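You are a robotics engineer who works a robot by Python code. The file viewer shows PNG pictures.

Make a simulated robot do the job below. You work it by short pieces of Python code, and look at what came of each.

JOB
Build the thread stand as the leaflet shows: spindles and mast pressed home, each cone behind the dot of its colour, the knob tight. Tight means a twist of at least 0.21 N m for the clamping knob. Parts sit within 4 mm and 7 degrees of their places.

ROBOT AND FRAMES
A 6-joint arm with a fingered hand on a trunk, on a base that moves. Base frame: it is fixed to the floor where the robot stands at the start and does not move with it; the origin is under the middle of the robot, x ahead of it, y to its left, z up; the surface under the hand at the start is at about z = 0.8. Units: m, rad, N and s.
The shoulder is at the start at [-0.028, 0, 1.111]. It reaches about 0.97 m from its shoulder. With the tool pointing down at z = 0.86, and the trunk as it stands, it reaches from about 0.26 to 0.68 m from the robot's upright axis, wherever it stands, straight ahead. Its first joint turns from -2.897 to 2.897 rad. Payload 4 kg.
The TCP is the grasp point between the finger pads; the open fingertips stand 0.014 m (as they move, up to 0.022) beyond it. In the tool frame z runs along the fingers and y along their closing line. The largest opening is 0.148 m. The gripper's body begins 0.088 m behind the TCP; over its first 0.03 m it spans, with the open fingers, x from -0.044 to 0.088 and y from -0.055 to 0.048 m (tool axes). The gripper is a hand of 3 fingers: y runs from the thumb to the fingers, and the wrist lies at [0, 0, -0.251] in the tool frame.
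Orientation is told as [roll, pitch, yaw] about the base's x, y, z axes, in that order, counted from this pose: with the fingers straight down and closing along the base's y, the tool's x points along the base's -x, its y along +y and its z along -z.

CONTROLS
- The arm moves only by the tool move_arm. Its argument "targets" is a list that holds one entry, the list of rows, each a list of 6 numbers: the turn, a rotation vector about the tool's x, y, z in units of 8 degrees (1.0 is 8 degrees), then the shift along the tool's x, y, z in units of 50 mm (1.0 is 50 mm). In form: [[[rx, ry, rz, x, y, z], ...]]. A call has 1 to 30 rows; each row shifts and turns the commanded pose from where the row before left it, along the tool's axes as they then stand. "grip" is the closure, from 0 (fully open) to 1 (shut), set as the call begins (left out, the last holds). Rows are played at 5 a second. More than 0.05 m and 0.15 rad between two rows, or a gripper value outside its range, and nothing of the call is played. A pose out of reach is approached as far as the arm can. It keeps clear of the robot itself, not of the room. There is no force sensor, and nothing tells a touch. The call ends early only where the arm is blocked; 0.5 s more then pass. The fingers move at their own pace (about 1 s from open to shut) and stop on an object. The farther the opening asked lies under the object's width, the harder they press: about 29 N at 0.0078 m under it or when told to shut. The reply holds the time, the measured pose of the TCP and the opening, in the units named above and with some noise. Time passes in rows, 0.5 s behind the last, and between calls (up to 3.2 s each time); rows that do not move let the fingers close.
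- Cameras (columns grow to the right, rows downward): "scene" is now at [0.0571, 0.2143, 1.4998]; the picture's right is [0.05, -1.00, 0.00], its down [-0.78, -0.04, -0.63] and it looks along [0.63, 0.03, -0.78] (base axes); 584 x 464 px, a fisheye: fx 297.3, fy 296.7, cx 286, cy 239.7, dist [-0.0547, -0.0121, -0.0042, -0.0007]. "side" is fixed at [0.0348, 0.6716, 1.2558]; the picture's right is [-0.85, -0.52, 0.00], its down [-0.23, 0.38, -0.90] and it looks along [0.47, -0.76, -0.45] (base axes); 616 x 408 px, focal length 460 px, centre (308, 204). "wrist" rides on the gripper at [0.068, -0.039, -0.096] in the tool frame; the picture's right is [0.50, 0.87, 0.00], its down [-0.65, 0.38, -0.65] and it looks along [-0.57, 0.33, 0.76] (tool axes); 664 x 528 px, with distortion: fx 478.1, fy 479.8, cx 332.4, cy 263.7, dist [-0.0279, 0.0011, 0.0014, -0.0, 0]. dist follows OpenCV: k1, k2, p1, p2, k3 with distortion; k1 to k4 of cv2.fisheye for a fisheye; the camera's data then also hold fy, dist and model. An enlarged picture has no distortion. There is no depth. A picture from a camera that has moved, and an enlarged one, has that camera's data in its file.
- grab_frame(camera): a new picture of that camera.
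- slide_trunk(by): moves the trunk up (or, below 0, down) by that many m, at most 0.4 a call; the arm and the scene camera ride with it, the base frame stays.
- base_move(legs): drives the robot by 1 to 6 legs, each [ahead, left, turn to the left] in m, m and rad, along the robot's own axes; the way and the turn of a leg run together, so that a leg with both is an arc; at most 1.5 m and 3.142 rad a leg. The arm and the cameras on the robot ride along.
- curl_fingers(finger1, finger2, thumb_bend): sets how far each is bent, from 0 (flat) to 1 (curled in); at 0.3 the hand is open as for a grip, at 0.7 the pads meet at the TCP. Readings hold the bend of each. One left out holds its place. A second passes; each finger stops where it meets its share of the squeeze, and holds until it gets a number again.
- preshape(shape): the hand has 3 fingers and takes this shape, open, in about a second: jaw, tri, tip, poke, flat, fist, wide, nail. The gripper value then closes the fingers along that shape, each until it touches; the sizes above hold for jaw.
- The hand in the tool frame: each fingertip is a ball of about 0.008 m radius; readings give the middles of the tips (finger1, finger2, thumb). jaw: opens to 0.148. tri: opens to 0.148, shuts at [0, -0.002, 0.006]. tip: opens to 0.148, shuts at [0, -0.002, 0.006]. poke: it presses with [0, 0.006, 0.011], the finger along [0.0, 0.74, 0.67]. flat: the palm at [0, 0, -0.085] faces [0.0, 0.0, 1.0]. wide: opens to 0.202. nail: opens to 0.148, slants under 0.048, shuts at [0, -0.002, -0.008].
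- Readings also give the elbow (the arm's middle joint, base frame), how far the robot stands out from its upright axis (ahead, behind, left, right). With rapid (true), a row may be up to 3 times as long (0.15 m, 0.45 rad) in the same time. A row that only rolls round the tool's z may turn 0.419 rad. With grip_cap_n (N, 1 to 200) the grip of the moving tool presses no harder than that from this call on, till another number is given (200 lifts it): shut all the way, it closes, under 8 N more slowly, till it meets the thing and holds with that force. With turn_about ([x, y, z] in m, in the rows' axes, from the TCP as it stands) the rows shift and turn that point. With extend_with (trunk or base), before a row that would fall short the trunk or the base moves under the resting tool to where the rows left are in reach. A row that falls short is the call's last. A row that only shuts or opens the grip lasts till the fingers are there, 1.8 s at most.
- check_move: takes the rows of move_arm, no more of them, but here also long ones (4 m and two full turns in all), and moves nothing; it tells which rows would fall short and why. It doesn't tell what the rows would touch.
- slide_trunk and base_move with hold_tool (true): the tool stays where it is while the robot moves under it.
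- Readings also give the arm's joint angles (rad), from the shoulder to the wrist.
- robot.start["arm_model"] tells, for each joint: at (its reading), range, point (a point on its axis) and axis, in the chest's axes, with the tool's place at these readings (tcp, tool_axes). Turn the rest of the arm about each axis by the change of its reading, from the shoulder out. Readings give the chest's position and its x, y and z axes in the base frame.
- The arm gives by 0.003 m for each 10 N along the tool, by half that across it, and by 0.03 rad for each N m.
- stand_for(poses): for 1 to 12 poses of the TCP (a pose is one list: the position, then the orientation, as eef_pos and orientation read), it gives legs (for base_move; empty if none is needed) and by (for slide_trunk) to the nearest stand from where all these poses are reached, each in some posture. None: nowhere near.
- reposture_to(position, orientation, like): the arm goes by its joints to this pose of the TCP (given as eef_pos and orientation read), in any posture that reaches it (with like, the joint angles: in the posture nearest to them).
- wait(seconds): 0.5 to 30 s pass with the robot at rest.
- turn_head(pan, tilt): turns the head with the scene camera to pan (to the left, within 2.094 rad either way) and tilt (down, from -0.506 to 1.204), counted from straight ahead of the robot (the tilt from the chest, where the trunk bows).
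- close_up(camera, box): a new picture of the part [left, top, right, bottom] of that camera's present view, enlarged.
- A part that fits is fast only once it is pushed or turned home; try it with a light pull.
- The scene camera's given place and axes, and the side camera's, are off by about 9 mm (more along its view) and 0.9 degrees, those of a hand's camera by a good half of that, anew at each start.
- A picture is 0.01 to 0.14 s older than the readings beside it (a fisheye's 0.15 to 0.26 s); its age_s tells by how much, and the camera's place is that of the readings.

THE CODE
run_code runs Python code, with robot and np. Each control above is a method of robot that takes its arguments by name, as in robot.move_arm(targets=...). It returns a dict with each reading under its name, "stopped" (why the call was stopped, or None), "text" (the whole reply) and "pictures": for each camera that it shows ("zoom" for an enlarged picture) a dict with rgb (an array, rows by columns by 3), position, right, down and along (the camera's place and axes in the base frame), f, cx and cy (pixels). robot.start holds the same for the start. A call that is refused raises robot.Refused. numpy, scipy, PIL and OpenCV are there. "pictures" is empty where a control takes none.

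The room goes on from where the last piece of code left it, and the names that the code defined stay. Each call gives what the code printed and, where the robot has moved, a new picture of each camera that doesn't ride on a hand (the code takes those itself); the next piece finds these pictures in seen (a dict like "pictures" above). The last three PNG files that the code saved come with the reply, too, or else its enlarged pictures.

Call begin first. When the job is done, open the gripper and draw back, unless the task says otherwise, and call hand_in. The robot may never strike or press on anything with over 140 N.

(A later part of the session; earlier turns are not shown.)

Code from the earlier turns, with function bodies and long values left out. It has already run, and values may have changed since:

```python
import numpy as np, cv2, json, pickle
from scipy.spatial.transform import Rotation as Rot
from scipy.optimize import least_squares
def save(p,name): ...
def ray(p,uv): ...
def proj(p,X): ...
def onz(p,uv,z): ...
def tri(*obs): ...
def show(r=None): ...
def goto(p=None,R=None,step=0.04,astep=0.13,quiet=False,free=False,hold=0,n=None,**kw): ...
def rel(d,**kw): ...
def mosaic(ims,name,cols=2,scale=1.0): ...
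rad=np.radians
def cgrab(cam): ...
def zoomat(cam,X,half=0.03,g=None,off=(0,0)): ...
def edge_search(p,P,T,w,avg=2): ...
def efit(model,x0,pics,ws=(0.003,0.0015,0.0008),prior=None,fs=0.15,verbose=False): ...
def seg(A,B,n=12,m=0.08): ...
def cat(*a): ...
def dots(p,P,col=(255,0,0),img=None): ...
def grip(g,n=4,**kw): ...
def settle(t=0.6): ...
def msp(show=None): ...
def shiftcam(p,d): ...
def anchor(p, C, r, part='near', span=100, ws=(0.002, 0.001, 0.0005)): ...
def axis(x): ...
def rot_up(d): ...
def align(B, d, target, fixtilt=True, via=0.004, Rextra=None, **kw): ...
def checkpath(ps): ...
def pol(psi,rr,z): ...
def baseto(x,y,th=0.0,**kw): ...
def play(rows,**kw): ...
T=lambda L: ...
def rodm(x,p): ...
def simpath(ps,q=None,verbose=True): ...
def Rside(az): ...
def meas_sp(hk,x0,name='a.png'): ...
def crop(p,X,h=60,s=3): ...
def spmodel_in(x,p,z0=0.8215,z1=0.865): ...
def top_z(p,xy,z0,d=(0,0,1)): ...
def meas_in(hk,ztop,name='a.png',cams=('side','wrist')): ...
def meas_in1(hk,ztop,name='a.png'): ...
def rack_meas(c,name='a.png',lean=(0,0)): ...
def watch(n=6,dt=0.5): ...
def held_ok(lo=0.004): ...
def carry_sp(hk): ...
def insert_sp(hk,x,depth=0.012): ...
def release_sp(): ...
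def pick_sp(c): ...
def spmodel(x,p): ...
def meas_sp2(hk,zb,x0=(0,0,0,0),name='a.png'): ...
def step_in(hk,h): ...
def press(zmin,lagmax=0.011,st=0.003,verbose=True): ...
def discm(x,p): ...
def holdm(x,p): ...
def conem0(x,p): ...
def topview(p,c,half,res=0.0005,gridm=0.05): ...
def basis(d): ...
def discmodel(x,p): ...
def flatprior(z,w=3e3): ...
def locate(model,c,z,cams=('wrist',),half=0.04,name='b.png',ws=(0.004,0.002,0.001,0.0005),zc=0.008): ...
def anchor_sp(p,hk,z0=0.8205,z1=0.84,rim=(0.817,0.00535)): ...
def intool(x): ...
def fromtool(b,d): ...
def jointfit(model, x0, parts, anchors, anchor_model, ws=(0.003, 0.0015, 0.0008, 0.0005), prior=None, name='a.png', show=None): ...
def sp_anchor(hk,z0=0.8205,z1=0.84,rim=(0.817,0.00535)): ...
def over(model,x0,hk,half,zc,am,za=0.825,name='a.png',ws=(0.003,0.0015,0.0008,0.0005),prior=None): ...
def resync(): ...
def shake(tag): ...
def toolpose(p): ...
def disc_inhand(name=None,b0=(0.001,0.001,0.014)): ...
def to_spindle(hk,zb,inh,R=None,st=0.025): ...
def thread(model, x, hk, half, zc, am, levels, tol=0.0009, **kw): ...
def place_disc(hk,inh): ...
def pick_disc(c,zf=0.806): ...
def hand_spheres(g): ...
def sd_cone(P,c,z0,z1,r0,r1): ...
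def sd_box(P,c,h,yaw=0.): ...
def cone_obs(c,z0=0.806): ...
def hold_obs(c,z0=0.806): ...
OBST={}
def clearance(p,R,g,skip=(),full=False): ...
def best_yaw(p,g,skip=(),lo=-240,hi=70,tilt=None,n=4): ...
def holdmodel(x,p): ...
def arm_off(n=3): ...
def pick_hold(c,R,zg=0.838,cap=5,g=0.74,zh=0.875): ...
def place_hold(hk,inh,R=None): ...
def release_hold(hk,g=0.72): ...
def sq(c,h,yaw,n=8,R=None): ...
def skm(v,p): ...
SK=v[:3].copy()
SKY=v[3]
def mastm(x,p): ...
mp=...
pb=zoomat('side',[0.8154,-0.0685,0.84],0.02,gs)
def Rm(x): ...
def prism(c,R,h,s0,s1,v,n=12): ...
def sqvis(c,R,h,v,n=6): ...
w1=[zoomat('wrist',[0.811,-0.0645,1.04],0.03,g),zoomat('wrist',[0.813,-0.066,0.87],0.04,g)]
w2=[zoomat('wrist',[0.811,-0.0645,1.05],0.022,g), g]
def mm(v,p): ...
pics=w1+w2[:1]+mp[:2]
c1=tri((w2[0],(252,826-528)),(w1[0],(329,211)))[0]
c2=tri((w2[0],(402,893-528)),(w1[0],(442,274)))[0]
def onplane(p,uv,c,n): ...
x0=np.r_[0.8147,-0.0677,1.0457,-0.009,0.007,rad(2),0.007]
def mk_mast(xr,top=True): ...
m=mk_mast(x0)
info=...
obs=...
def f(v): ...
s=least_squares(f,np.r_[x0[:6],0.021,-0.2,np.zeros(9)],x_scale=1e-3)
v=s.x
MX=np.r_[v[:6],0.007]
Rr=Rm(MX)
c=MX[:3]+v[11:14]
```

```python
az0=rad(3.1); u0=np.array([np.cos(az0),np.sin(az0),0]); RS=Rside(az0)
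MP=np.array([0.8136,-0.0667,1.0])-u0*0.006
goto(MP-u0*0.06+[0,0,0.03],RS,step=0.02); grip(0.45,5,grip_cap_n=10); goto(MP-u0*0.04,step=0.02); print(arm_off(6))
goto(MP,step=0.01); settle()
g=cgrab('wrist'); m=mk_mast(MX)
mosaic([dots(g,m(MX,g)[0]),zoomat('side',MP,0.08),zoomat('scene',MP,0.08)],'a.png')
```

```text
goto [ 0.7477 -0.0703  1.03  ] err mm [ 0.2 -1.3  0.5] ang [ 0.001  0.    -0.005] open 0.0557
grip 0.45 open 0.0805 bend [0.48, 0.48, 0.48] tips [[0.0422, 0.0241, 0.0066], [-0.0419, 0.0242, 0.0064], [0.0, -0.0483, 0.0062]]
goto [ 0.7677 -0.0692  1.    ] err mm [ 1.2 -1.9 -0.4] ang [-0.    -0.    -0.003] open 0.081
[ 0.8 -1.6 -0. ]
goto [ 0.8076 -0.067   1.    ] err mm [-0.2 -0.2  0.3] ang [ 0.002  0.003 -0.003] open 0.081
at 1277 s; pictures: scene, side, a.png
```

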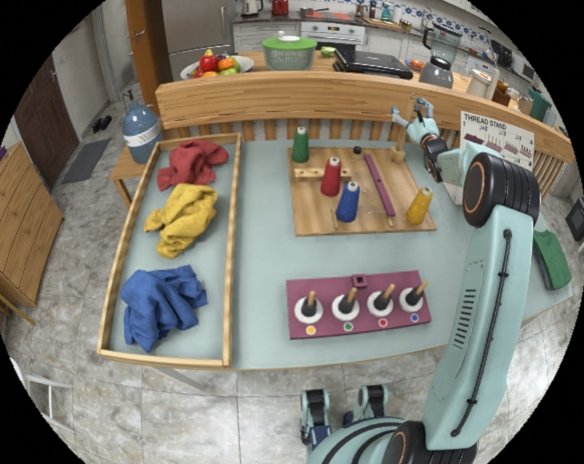

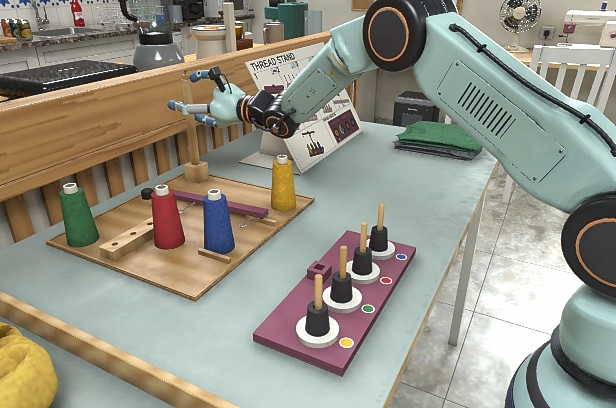

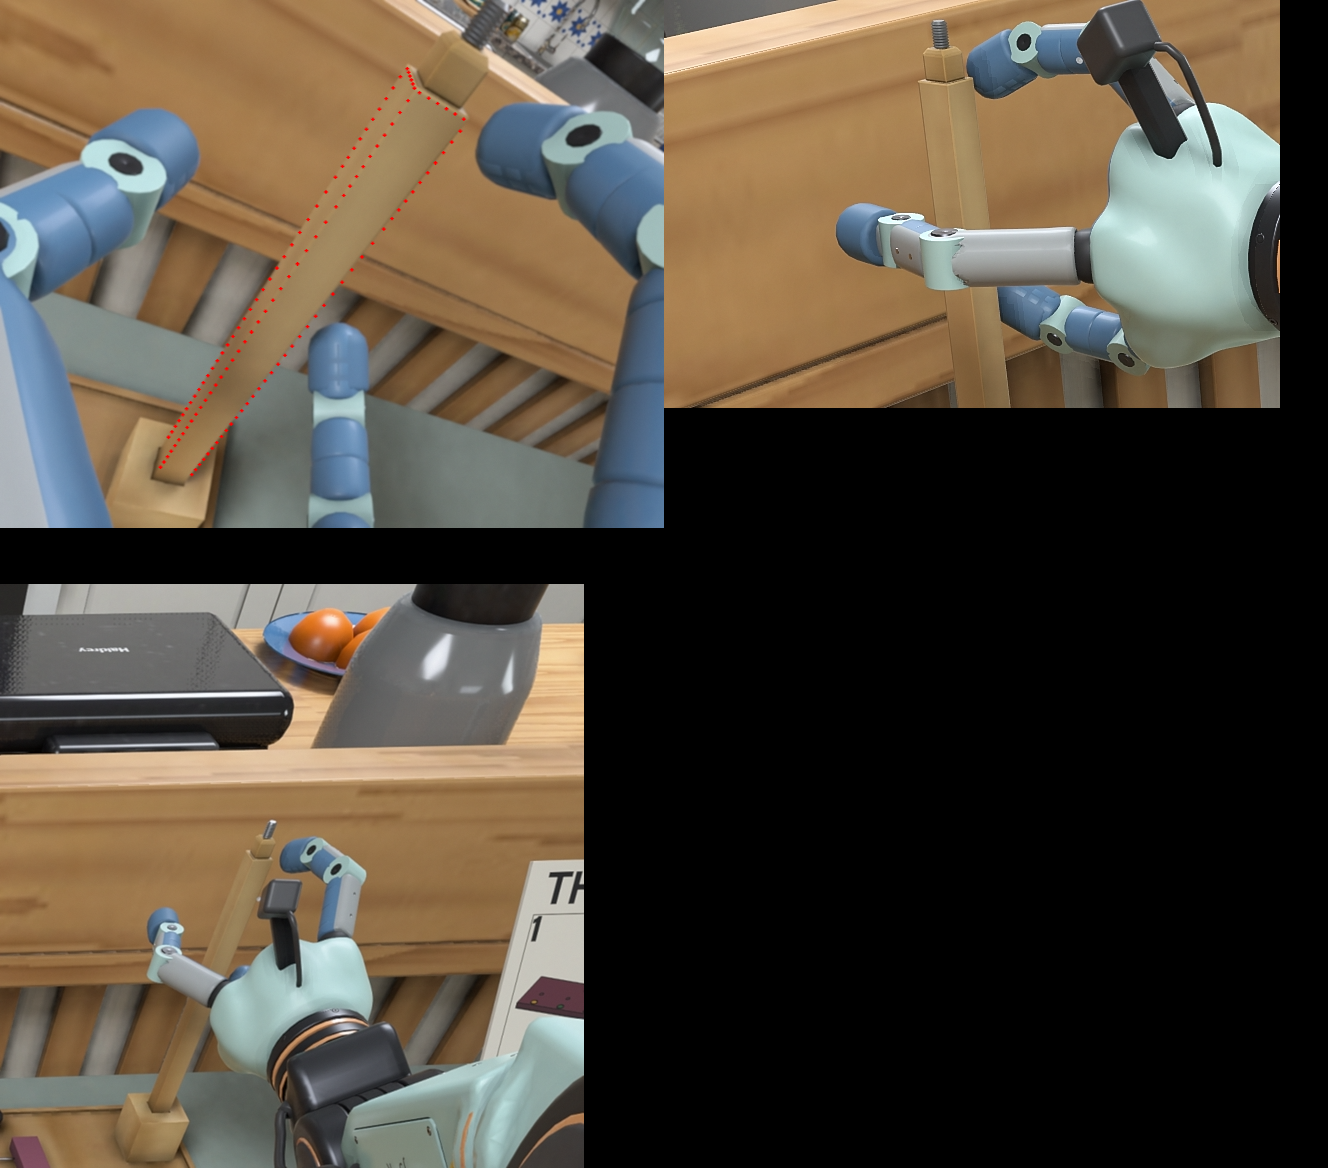

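```python
rel([0,-0.002,0],quiet=True)
grip(1.0,14,grip_cap_n=7); settle(); show()
g=cgrab('wrist')
mosaic([dots(g,m(MX,g)[0]),zoomat('side',MP,0.06),zoomat('scene',MP,0.08)],'a.png')
```

```text
grip 1.0 open 0.017 bend [0.67, 0.68, 0.65] tips [[0.013, 0.0081, 0.005], [-0.0108, 0.0083, 0.0054], [-0.0007, -0.0181, 0.0059]]
t 1283.3 pos [0.8078, -0.0692, 1.0011] rpy [-0.514, 1.568, 2.68] open 0.017 bend [0.67, 0.68, 0.65] stop None
at 1283 s; pictures: scene, side, a.png
```

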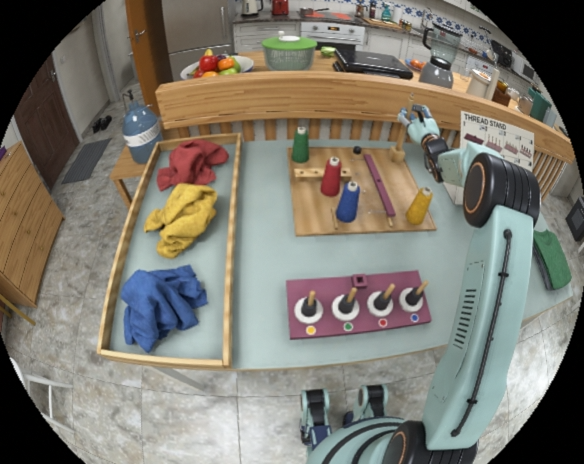

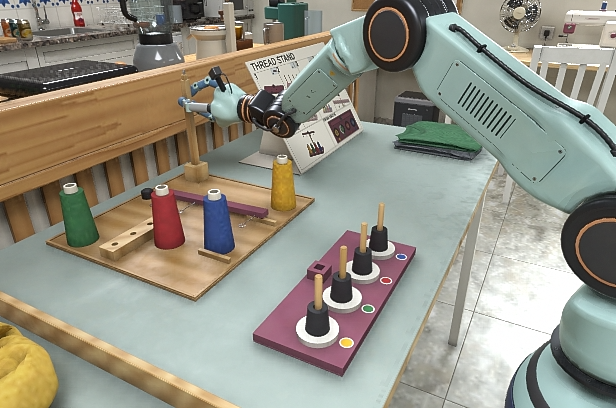

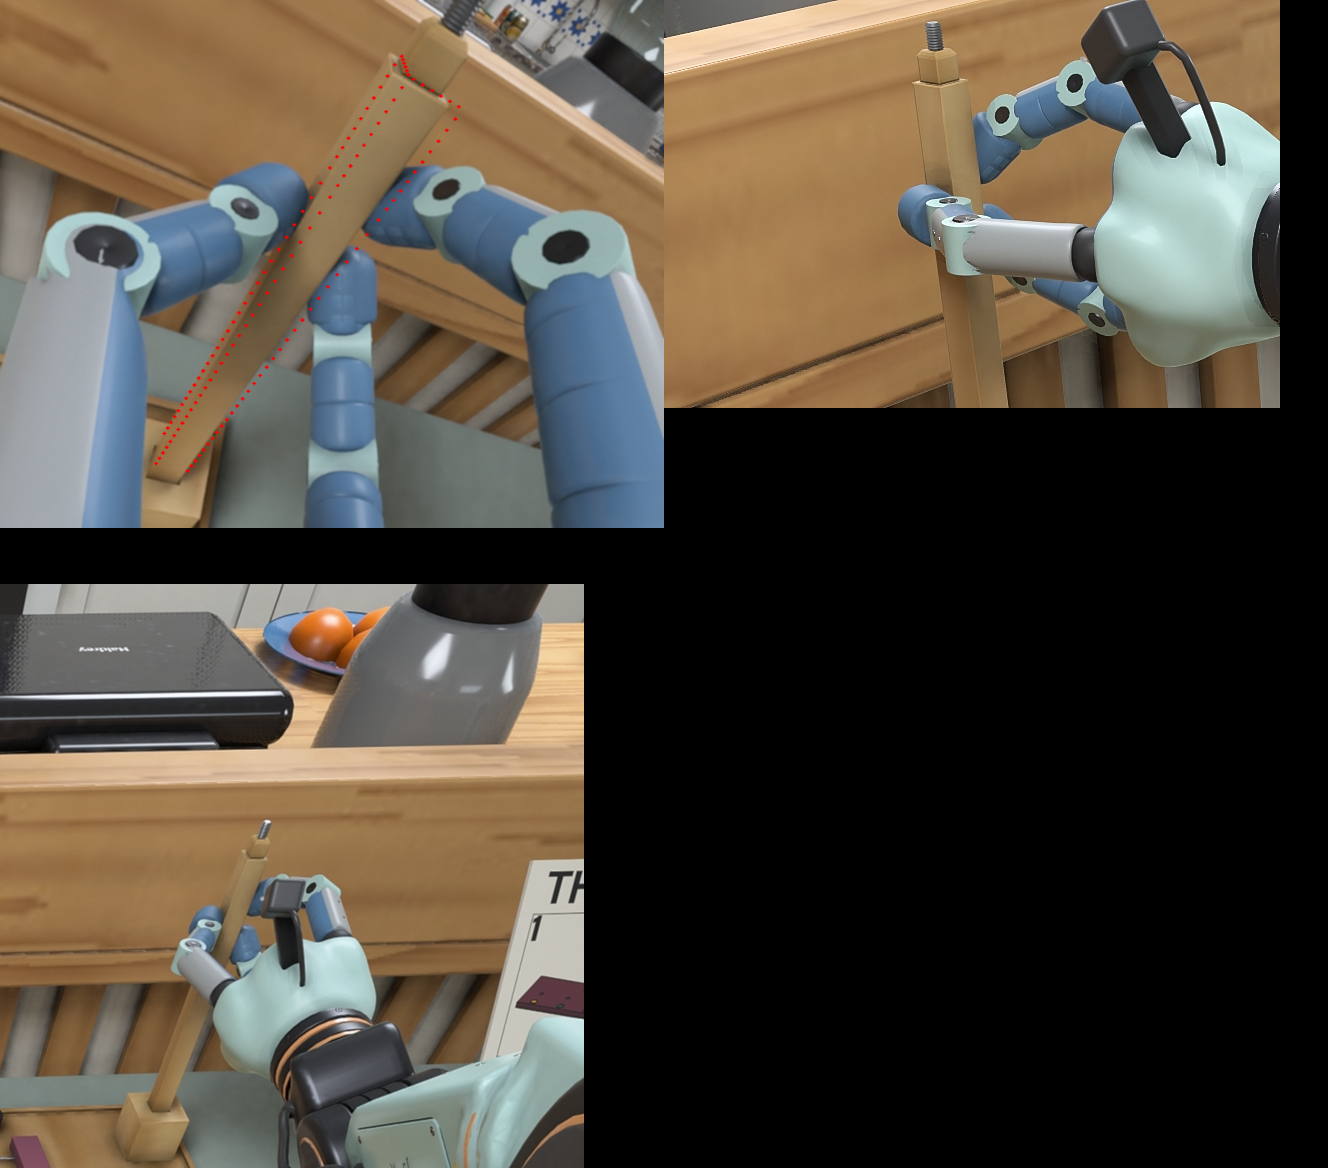

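```python
rel([0,-0.0022,0],quiet=True); settle()
rel([0,0,0.015],step=0.005); settle(); held_ok()
a=zoomat('side',[0.8135,-0.066,1.05],0.03)
rel([0,0,0.045],step=0.008); settle(); held_ok()
g=cgrab('wrist')
mosaic([g,a,zoomat('side',[0.8135,-0.066,0.87],0.03),zoomat('wrist',[0.8135,-0.066,0.87],0.03,g)],'a.png')
```

```text
goto [ 0.8076 -0.0712  1.015 ] err mm [-0.2  0.7  1.3] ang [ 0.001  0.001 -0.003] open 0.017
open 0.017 [[0.013, 0.0081, 0.005], [-0.0107, 0.0068, 0.0054], [-0.0007, -0.0181, 0.0059]]
goto [ 0.8076 -0.0712  1.06  ] err mm [-1.1 -0.3  0. ] ang [ 0.002  0.002 -0.002] open 0.0178
open 0.0178 [[0.0112, 0.0091, 0.0037], [-0.0089, 0.008, 0.0042], [-0.0002, -0.0162, 0.006]]
at 1288 s; pictures: scene, side, a.png
```

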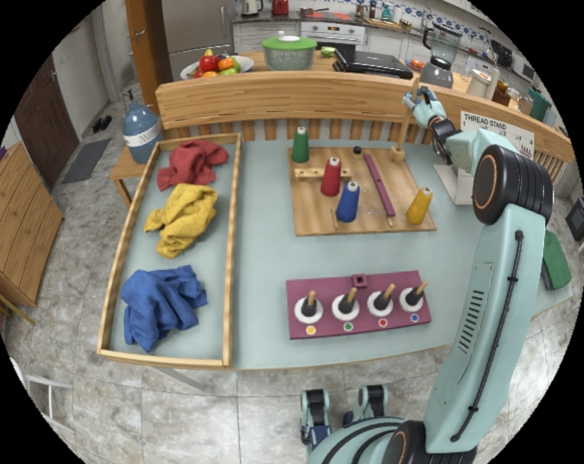

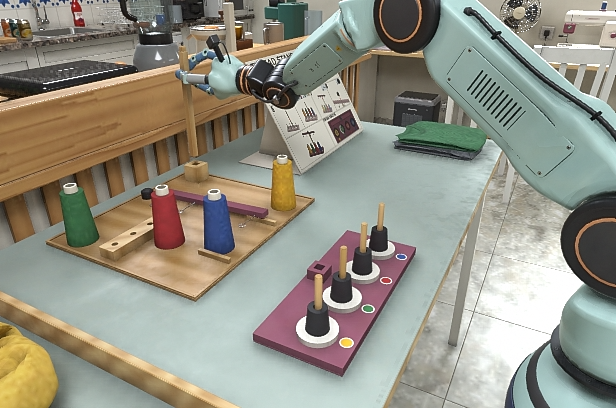

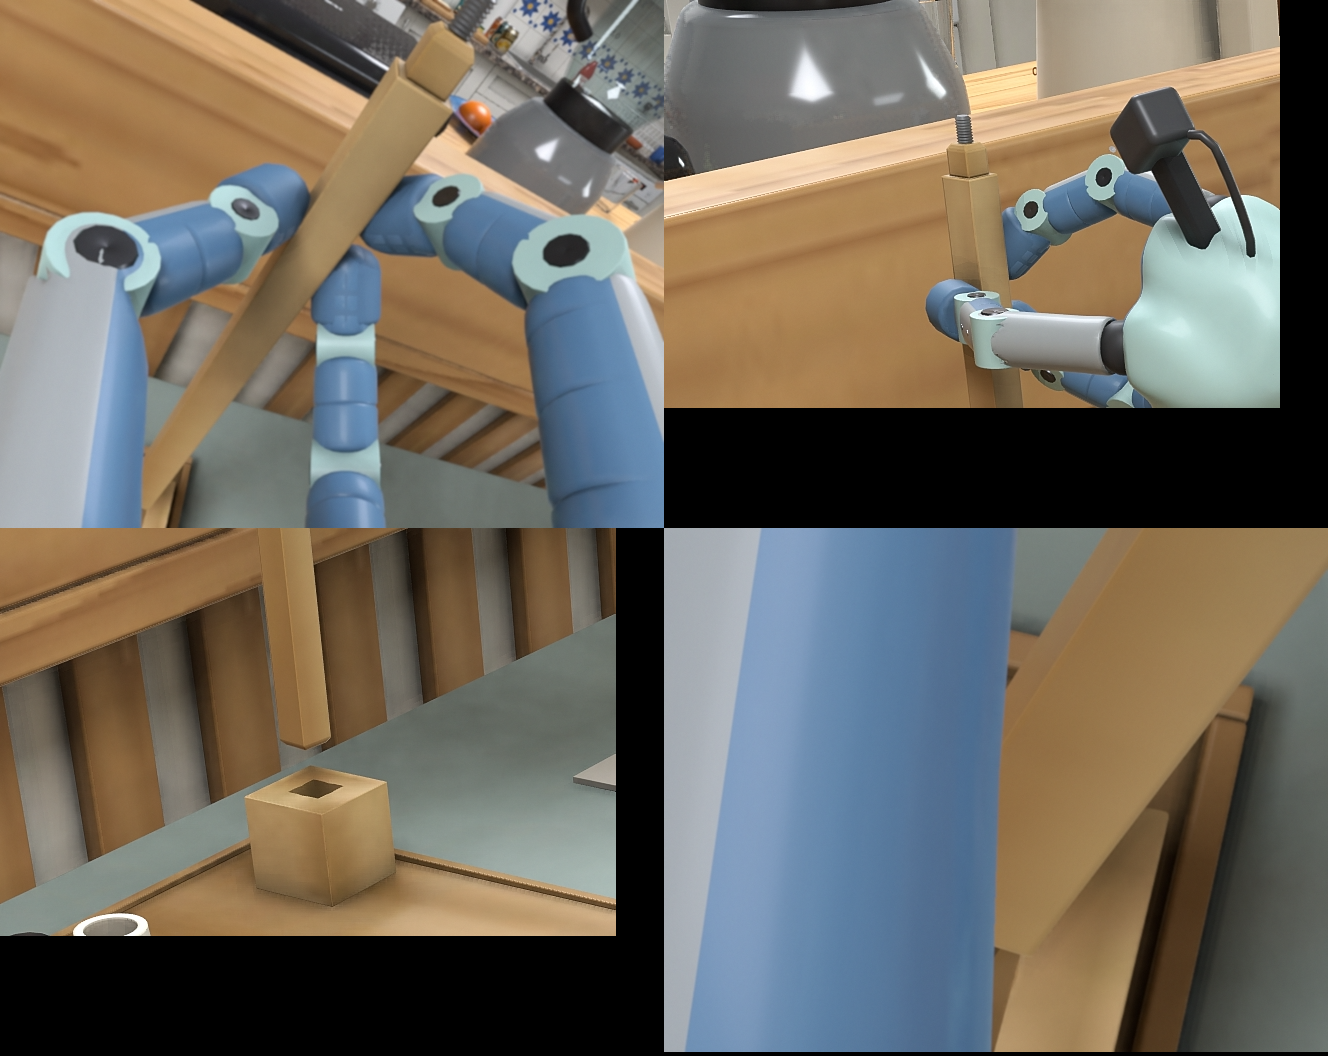

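```python
del OBST['mast']
goto([0.80,-0.07,1.135],step=0.02,grip_cap_n=5); held_ok()
goto([0.62,0.08,1.15],Rside(rad(40)),step=0.025,astep=0.08); held_ok()
goto([0.45,0.24,1.15],Rside(rad(80)),step=0.025,astep=0.08); held_ok()
baseto(0.0,-0.03); held_ok()
RS=Rside(SKY+np.pi/2); u1=RS[:,2]
print(checkpath([([0.42,0.14,1.14],RS),([SK[0],SK[1],1.14],RS),([SK[0],SK[1],0.99],RS)]))
goto([0.40,0.137,1.14],RS,step=0.02,astep=0.08); settle(); held_ok()
save(cgrab('wrist'),'a.png')
```

```text
goto [ 0.8   -0.07   1.135] err mm [ 1.1 -0.2 -0.1] ang [ 0.002  0.002 -0.005] open 0.0182
open 0.0182 [[0.0112, 0.0091, 0.0037], [-0.0096, 0.0081, 0.0035], [-0.0002, -0.0162, 0.006]]
goto [0.62 0.08 1.15] err mm [-2.  -0.1 -1.1] ang [ 0.001  0.004 -0.005] open 0.0183
open 0.0183 [[0.0112, 0.0091, 0.0037], [-0.0096, 0.0081, 0.0035], [-0.0002, -0.0162, 0.006]]
goto [0.45 0.24 1.15] err mm [0.3 0.7 1.6] ang [-0.001  0.    -0.001] open 0.0183
open 0.0183 [[0.0112, 0.0091, 0.0037], [-0.0093, 0.0083, 0.0038], [-0.0002, -0.0162, 0.006]]
base [0.0033, -0.0278, -0.001] None tcp [0.4506 0.1136 1.15  ] [-0.716, 1.571, -2.461] elbow [0.1211, -0.0502, 1.3318]
open 0.0183 [[0.0112, 0.0091, 0.0037], [-0.0093, 0.0083, 0.0038], [-0.0002, -0.0162, 0.006]]
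('every row is in reach', 4)
goto [0.4   0.137 1.14 ] err mm [-1.5  2.5  1. ] ang [ 0.001  0.    -0.003] open 0.0183
open 0.0183 [[0.0112, 0.0091, 0.0037], [-0.0095, 0.009, 0.0035], [-0.0002, -0.0162, 0.006]]
at 1298 s; pictures: scene, side, a.png
```

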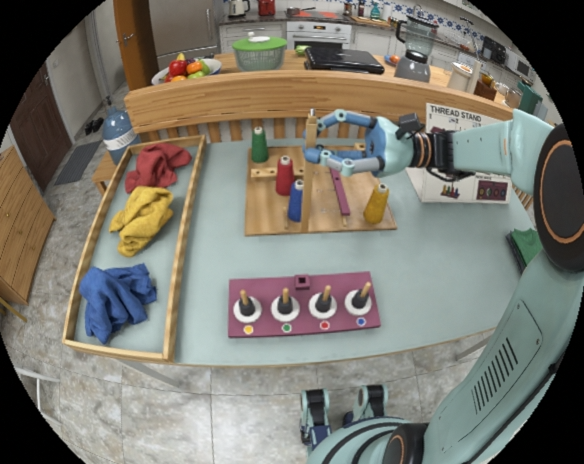

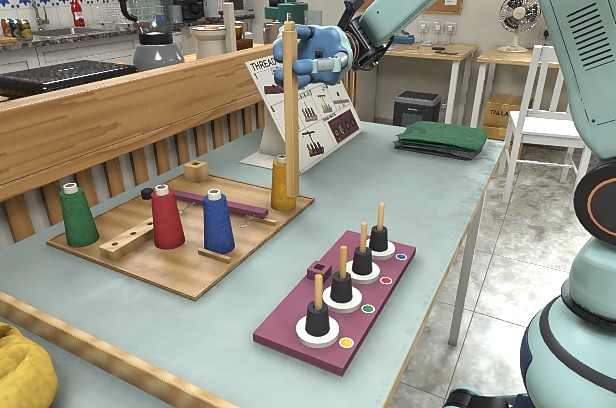

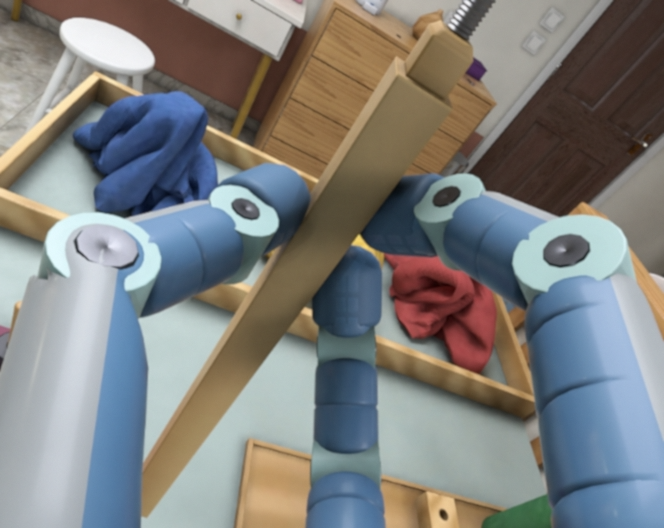

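```python
goto([0.3506,0.1356,1.12],RS,step=0.02); goto([0.3506,0.1356,1.046],RS,step=0.015); settle(); held_ok()
def mast_pics(zf=0.85):
    gs=cgrab('side'); gc=cgrab('scene'); gw=cgrab('wrist'); X=np.r_[SK[:2],0.5*(zf+0.835)+0.005]
    L=[('side',zoomat('side',X,0.02,gs)),('scene',zoomat('scene',X,0.02,gc)),('side',zoomat('side',np.r_[SK[:2],zf+0.2],0.02,gs)),('scene',zoomat('scene',np.r_[SK[:2],zf+0.21],0.02,gc)),('wrist',gw)]
    for c,p in L: p['cam']=c
    return [p for c,p in L]
pics=mast_pics(); mosaic(pics[:4],'a.png'); save(pics[4],'b.png')
```

```text
goto [0.3506 0.1356 1.12  ] err mm [-0.1  0.7  1. ] ang [ 0.002 -0.    -0.003] open 0.0183
goto [0.3506 0.1356 1.046 ] err mm [0.7 2.7 0.1] ang [-0.    -0.     0.002] open 0.0183
open 0.0183 [[0.0112, 0.0091, 0.0037], [-0.0095, 0.009, 0.0035], [-0.0002, -0.0162, 0.006]]
at 1302 s; pictures: scene, side, a.png, b.png
```

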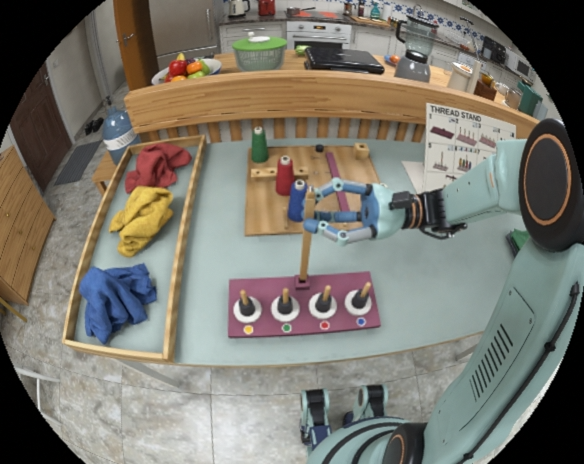

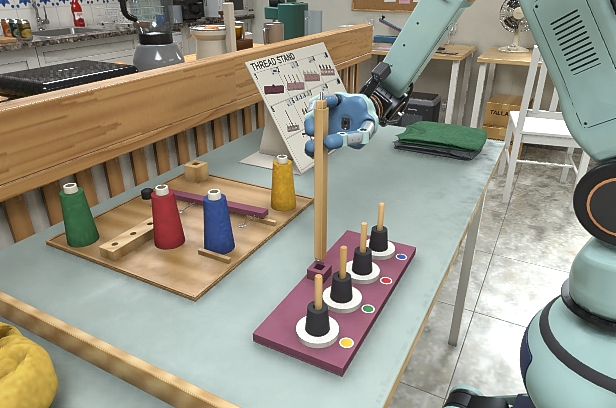

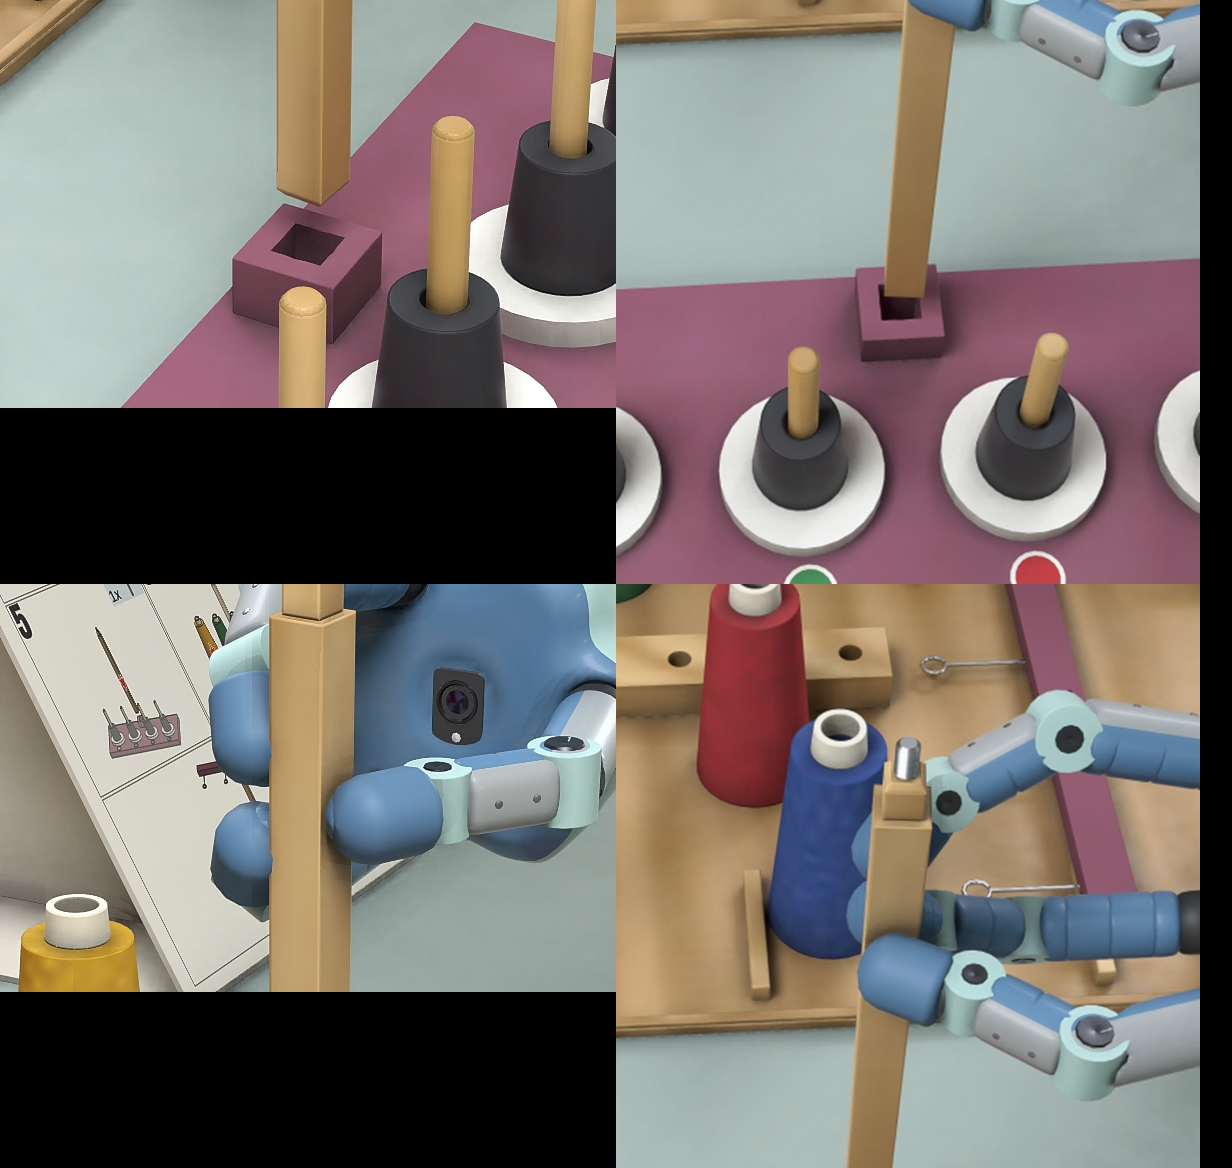

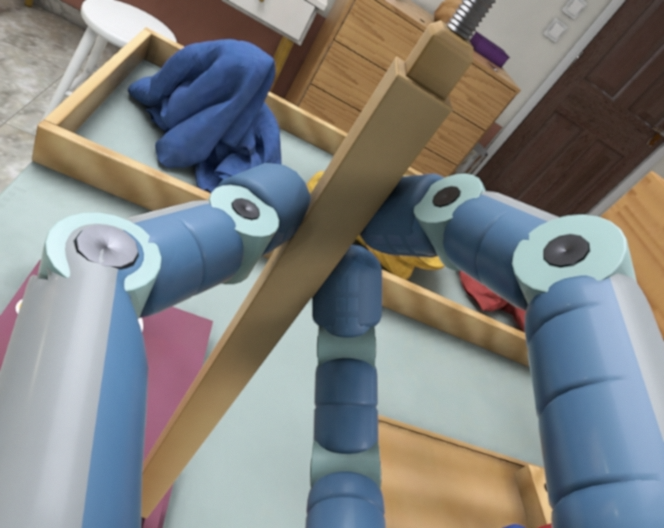

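```python
def efit2(model,x0,pics,ws=(0.003,0.0015,0.0008),prior=None,fs=0.12):
    # as efit, but the prior is not robustified (IRLS on the edge points only)
    x=np.array(x0,float)
    for w in ws:
        D_=[edge_search(p,*model(x,p),w) for p in pics]
        def res(v): return np.concatenate([(((proj(p,model(v,p)[0])-d[0])*d[1]).sum(1)/d[2]*1000)[d[3]] for p,d in zip(pics,D_)])
        sc=max(fs,w*1000/5); W=None
        for it in range(4):
            r=res(x); W=1/np.sqrt(1+(r/(sc*(4,2,1,1)[it]))**2)
            J=np.array([(res(x+np.eye(len(x))[i]*1e-5)-r)/1e-5 for i in range(len(x))]).T
            A=J*W[:,None]; b=-r*W
            if prior is not None:
                p0=np.array(prior(x),float); Jp=np.array([(np.array(prior(x+np.eye(len(x))[i]*1e-5),float)-p0)/1e-5 for i in range(len(x))]).T
                A=np.r_[A,Jp]; b=np.r_[b,-p0]
            x=x+np.linalg.lstsq(np.r_[A,np.eye(len(x))*1.0],np.r_[b,np.zeros(len(x))],rcond=None)[0]
    r=res(x); i=0; info=[]
    for d in D_:
        m_=int(d[3].sum()); e=np.abs(r[i:i+m_]); i+=m_; info.append((m_,len(d[3]),round(float(np.mean(e<0.25)),2) if m_ else 0))
    return x,info
CI={'side':0,'scene':1,'wrist':2}
def mast_fit(x0,pics,ws=(0.004,0.002,0.001,0.0006),name='a.png',sh0=None,smin=0.003):
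    def model(v,p):
        c=np.array(v[:3]); R=Rm(v); vv=Rm(x0).T@(p['position']-np.array(x0[:3])); k=p['k']; sh=v[7+3*CI[p['cam']]:10+3*CI[p['cam']]]
        if k==0:   # foot and socket
            parts=[prism(c,R,0.007,smin,smin+0.055,vv,14),sqvis(SK,Rot.from_euler('z',SKY).as_matrix(),0.0149,Rm([0,0,0,0,0,SKY]).T@(p['position']-SK),12)]
            if smin<0.004: parts.append(sqvis(c+R[:,2]*0.0015,R,0.007,vv,6))
            RK=Rot.from_euler('z',SKY).as_matrix()
            parts.append(seg(SK+RK@[-0.0149,0.0149,0],SK+RK@[0.0149,0.0149,0],8)); parts.append(seg(SK+RK@[-0.0149,-0.0149,0],SK+RK@[0.0149,-0.0149,0],8))
            parts.append(seg(SK+RK@[-0.0074,-0.0074,0],SK+RK@[-0.0074,0.0074,0],6))
        elif k==1: parts=[prism(c,R,0.007,0.14,0.175,vv,10),prism(c,R,0.007,0.222,0.238,vv,6),sqvis(c+R[:,2]*v[6],R,0.007,vv,6)]
        else: parts=[prism(c,R,0.007,0.03,0.17,vv,14),prism(c,R,0.007,0.215,0.238,vv,8)]
        P,T=cat(*parts); return P+sh,T
    for p,k in zip(pics,(0,0,1,1,2)): p['k']=k
    v0=np.r_[x0[:7],np.zeros(9) if sh0 is None else sh0]
    v,info=efit2(model,v0,pics,ws=ws,prior=lambda v:np.r_[v[7:10]/0.0005,v[10:13]/0.002,v[13:]/0.0008,(v[6]-0.24)/0.001]*0.15)
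    print('foot-socket mm',np.round((v[:3]-SK)*1000,2),'tilt',np.round(np.degrees(v[3:5]),2),'yaw err',round(np.degrees(v[5]-SKY),2),'L',round(v[6],4),'sh',np.round(v[7:]*1000,1),info)
    if name: mosaic([dots(p,model(v,p)[0]) for p in pics],name,cols=3,scale=0.75)
    return v
# start values from picked corners
fs_=onplane(pics[0],(321,203),np.array([0.3396,0,0]),np.array([1.,0,0])); print(fs_, onz(pics[1],(899-616,302),0.8347),onz(pics[1],(905-616,296),fs_[2]))
v=mast_fit(np.r_[0.3466,0.1416,0.852,0,0,SKY,0.24],pics)
```

```text
[0.3396 0.1469 0.8531] [0.3458 0.1422 0.8347] [0.3384 0.1413 0.8531]
foot-socket mm [-1.26 -0.51 17.38] tilt [-0.01  0.44] yaw err -6.04 L 0.2401 sh [ 0.1 -0.1 -0.2 -0.6  0.5  0.3  1.2  0.3 -0. ] [(99, 100, 0.94), (100, 100, 0.83), (51, 60, 0.8), (56, 60, 0.73), (66, 66, 0.92)]
at 1302 s; pictures: a.png
```

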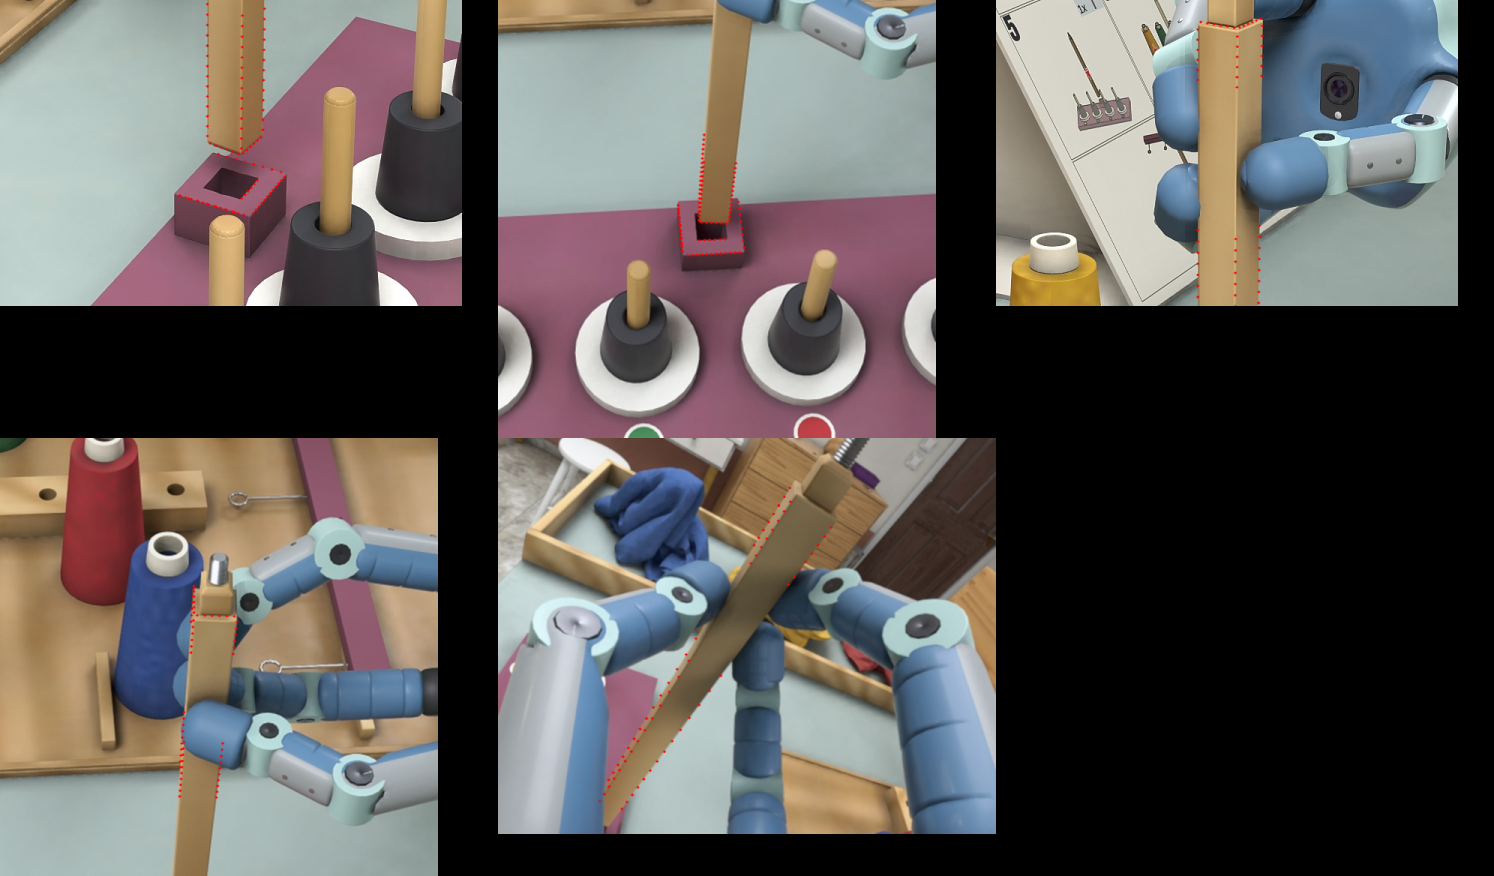

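```python
def mast_align(v,zf,gain=1.0,tilt=True,yaw=True,via=0.003):
    B,d=axis(v); Rz=Rot.from_euler('z',(SKY-v[5]) if yaw else 0).as_matrix()
    tgt=np.r_[v[:2]+(SK[:2]-v[:2])*gain,zf]
    align(B,d,tgt,fixtilt=tilt,via=via,Rextra=Rz)
    return np.r_[tgt,[0,0] if tilt else v[3:5],SKY if yaw else v[5],v[6]]
x1=mast_align(v,0.841); held_ok()
pics=mast_pics(0.841); v=mast_fit(x1,pics,ws=(0.003,0.0015,0.0008,0.0006),sh0=v[7:])
mosaic(pics[:2],'b.png')
```

```text
open 0.0183 [[0.0112, 0.0091, 0.0037], [-0.0095, 0.009, 0.0035], [-0.0002, -0.0162, 0.006]]
foot-socket mm [ 0.37 -1.06  7.41] tilt [-0.14  0.22] yaw err -0.28 L 0.24 sh [ 0.2 -0.2 -0.3 -1.3  0.5  1.2  0.6 -0.5  0. ] [(96, 100, 0.97), (100, 100, 0.96), (51, 60, 0.88), (55, 60, 0.89), (65, 66, 0.97)]
at 1304 s; pictures: scene, side, a.png, b.png
```

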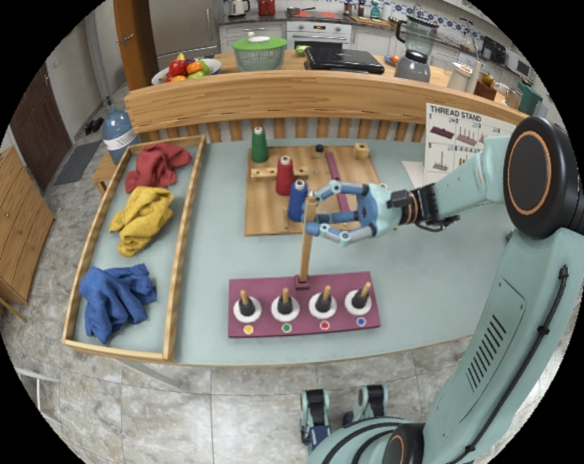

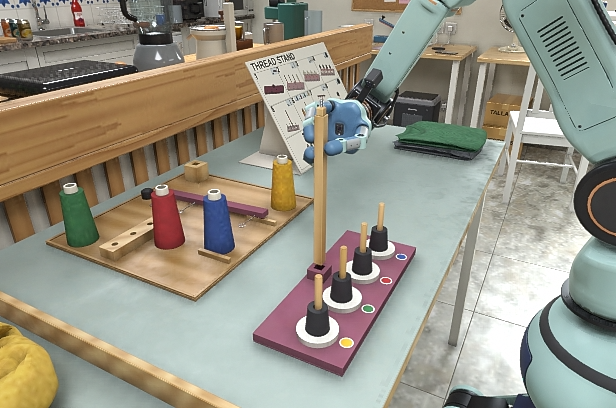

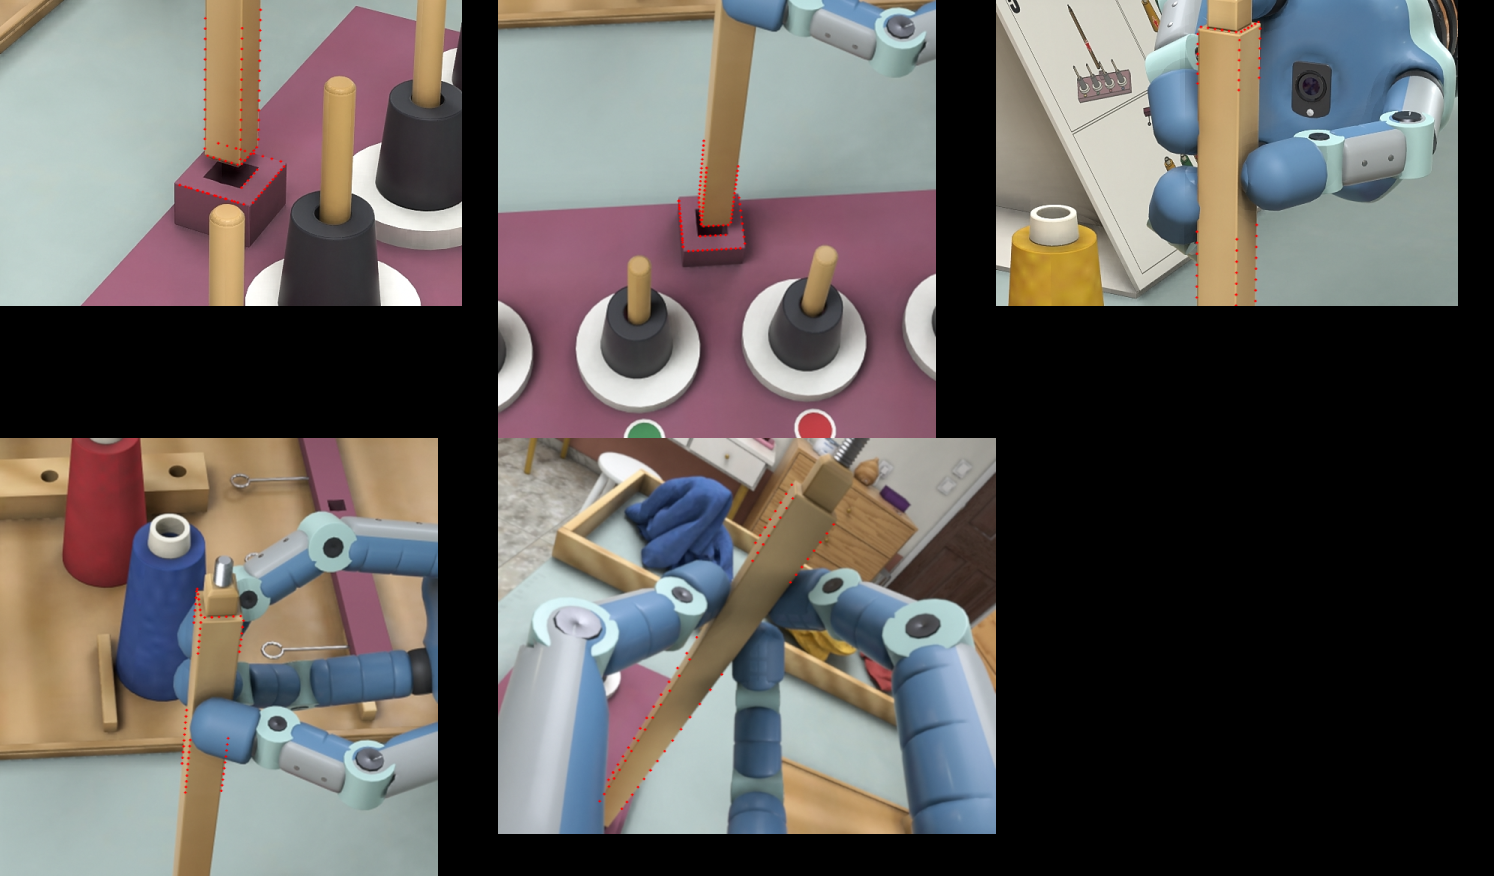

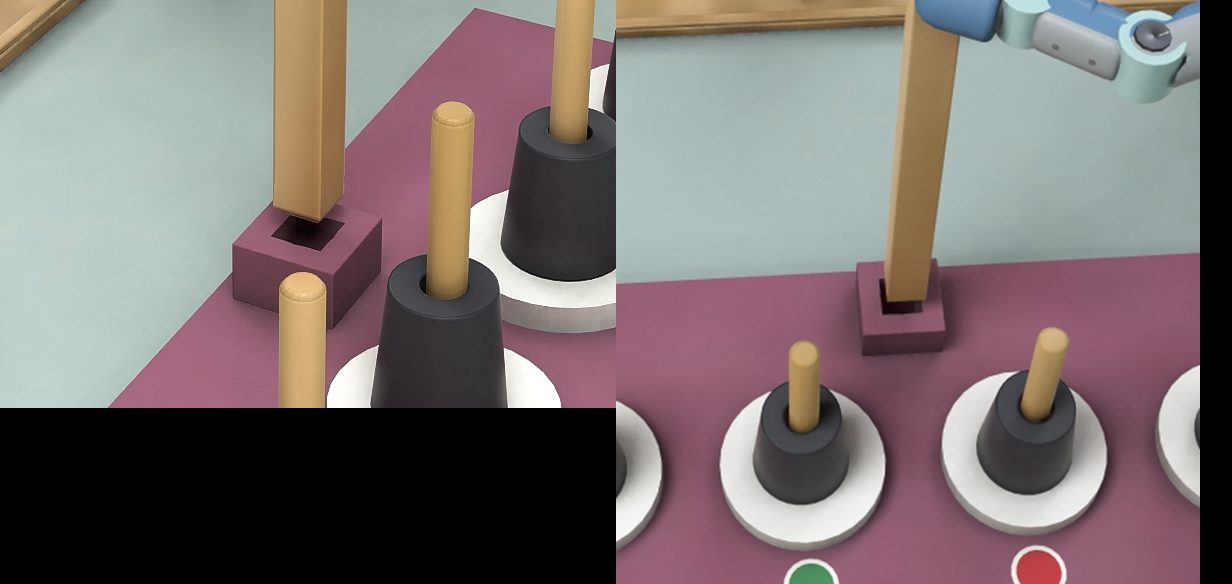

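```python
x1=mast_align(v,0.837,gain=0.9,tilt=False,yaw=False,via=0)
pics=mast_pics(0.837); v=mast_fit(x1,pics,ws=(0.002,0.001,0.0006),sh0=v[7:],name=None)
if np.linalg.norm(v[:2]-SK[:2])<0.001:
    x1=mast_align(v,0.830,gain=0.8,tilt=False,yaw=False,via=0)
    pics=mast_pics(0.830); v=mast_fit(x1,pics,ws=(0.003,0.001,0.0006),sh0=v[7:],smin=0.008,name=None)
held_ok(); mosaic(pics[:4],'b.png')
```

```text
foot-socket mm [-0.15  0.22  1.69] tilt [-0.13  0.19] yaw err -0.33 L 0.24 sh [ 0.2 -0.2 -0.3 -1.1  0.5  0.9 -0.1  0.2 -0. ] [(94, 100, 0.95), (100, 100, 0.96), (50, 60, 0.9), (56, 60, 0.89), (65, 66, 0.98)]
foot-socket mm [-0.07  0.26 -4.11] tilt [-0.17  0.5 ] yaw err -0.24 L 0.24 sh [ 0.2 -0.1 -0.3 -0.8  0.5  0.2  0.4 -0.3  0. ] [(82, 88, 0.93), (88, 88, 0.98), (51, 60, 0.92), (56, 60, 0.96), (65, 66, 0.95)]
open 0.0183 [[0.0112, 0.0091, 0.0037], [-0.0093, 0.0077, 0.0036], [-0.0002, -0.0162, 0.006]]
at 1307 s; pictures: scene, side, b.png
```

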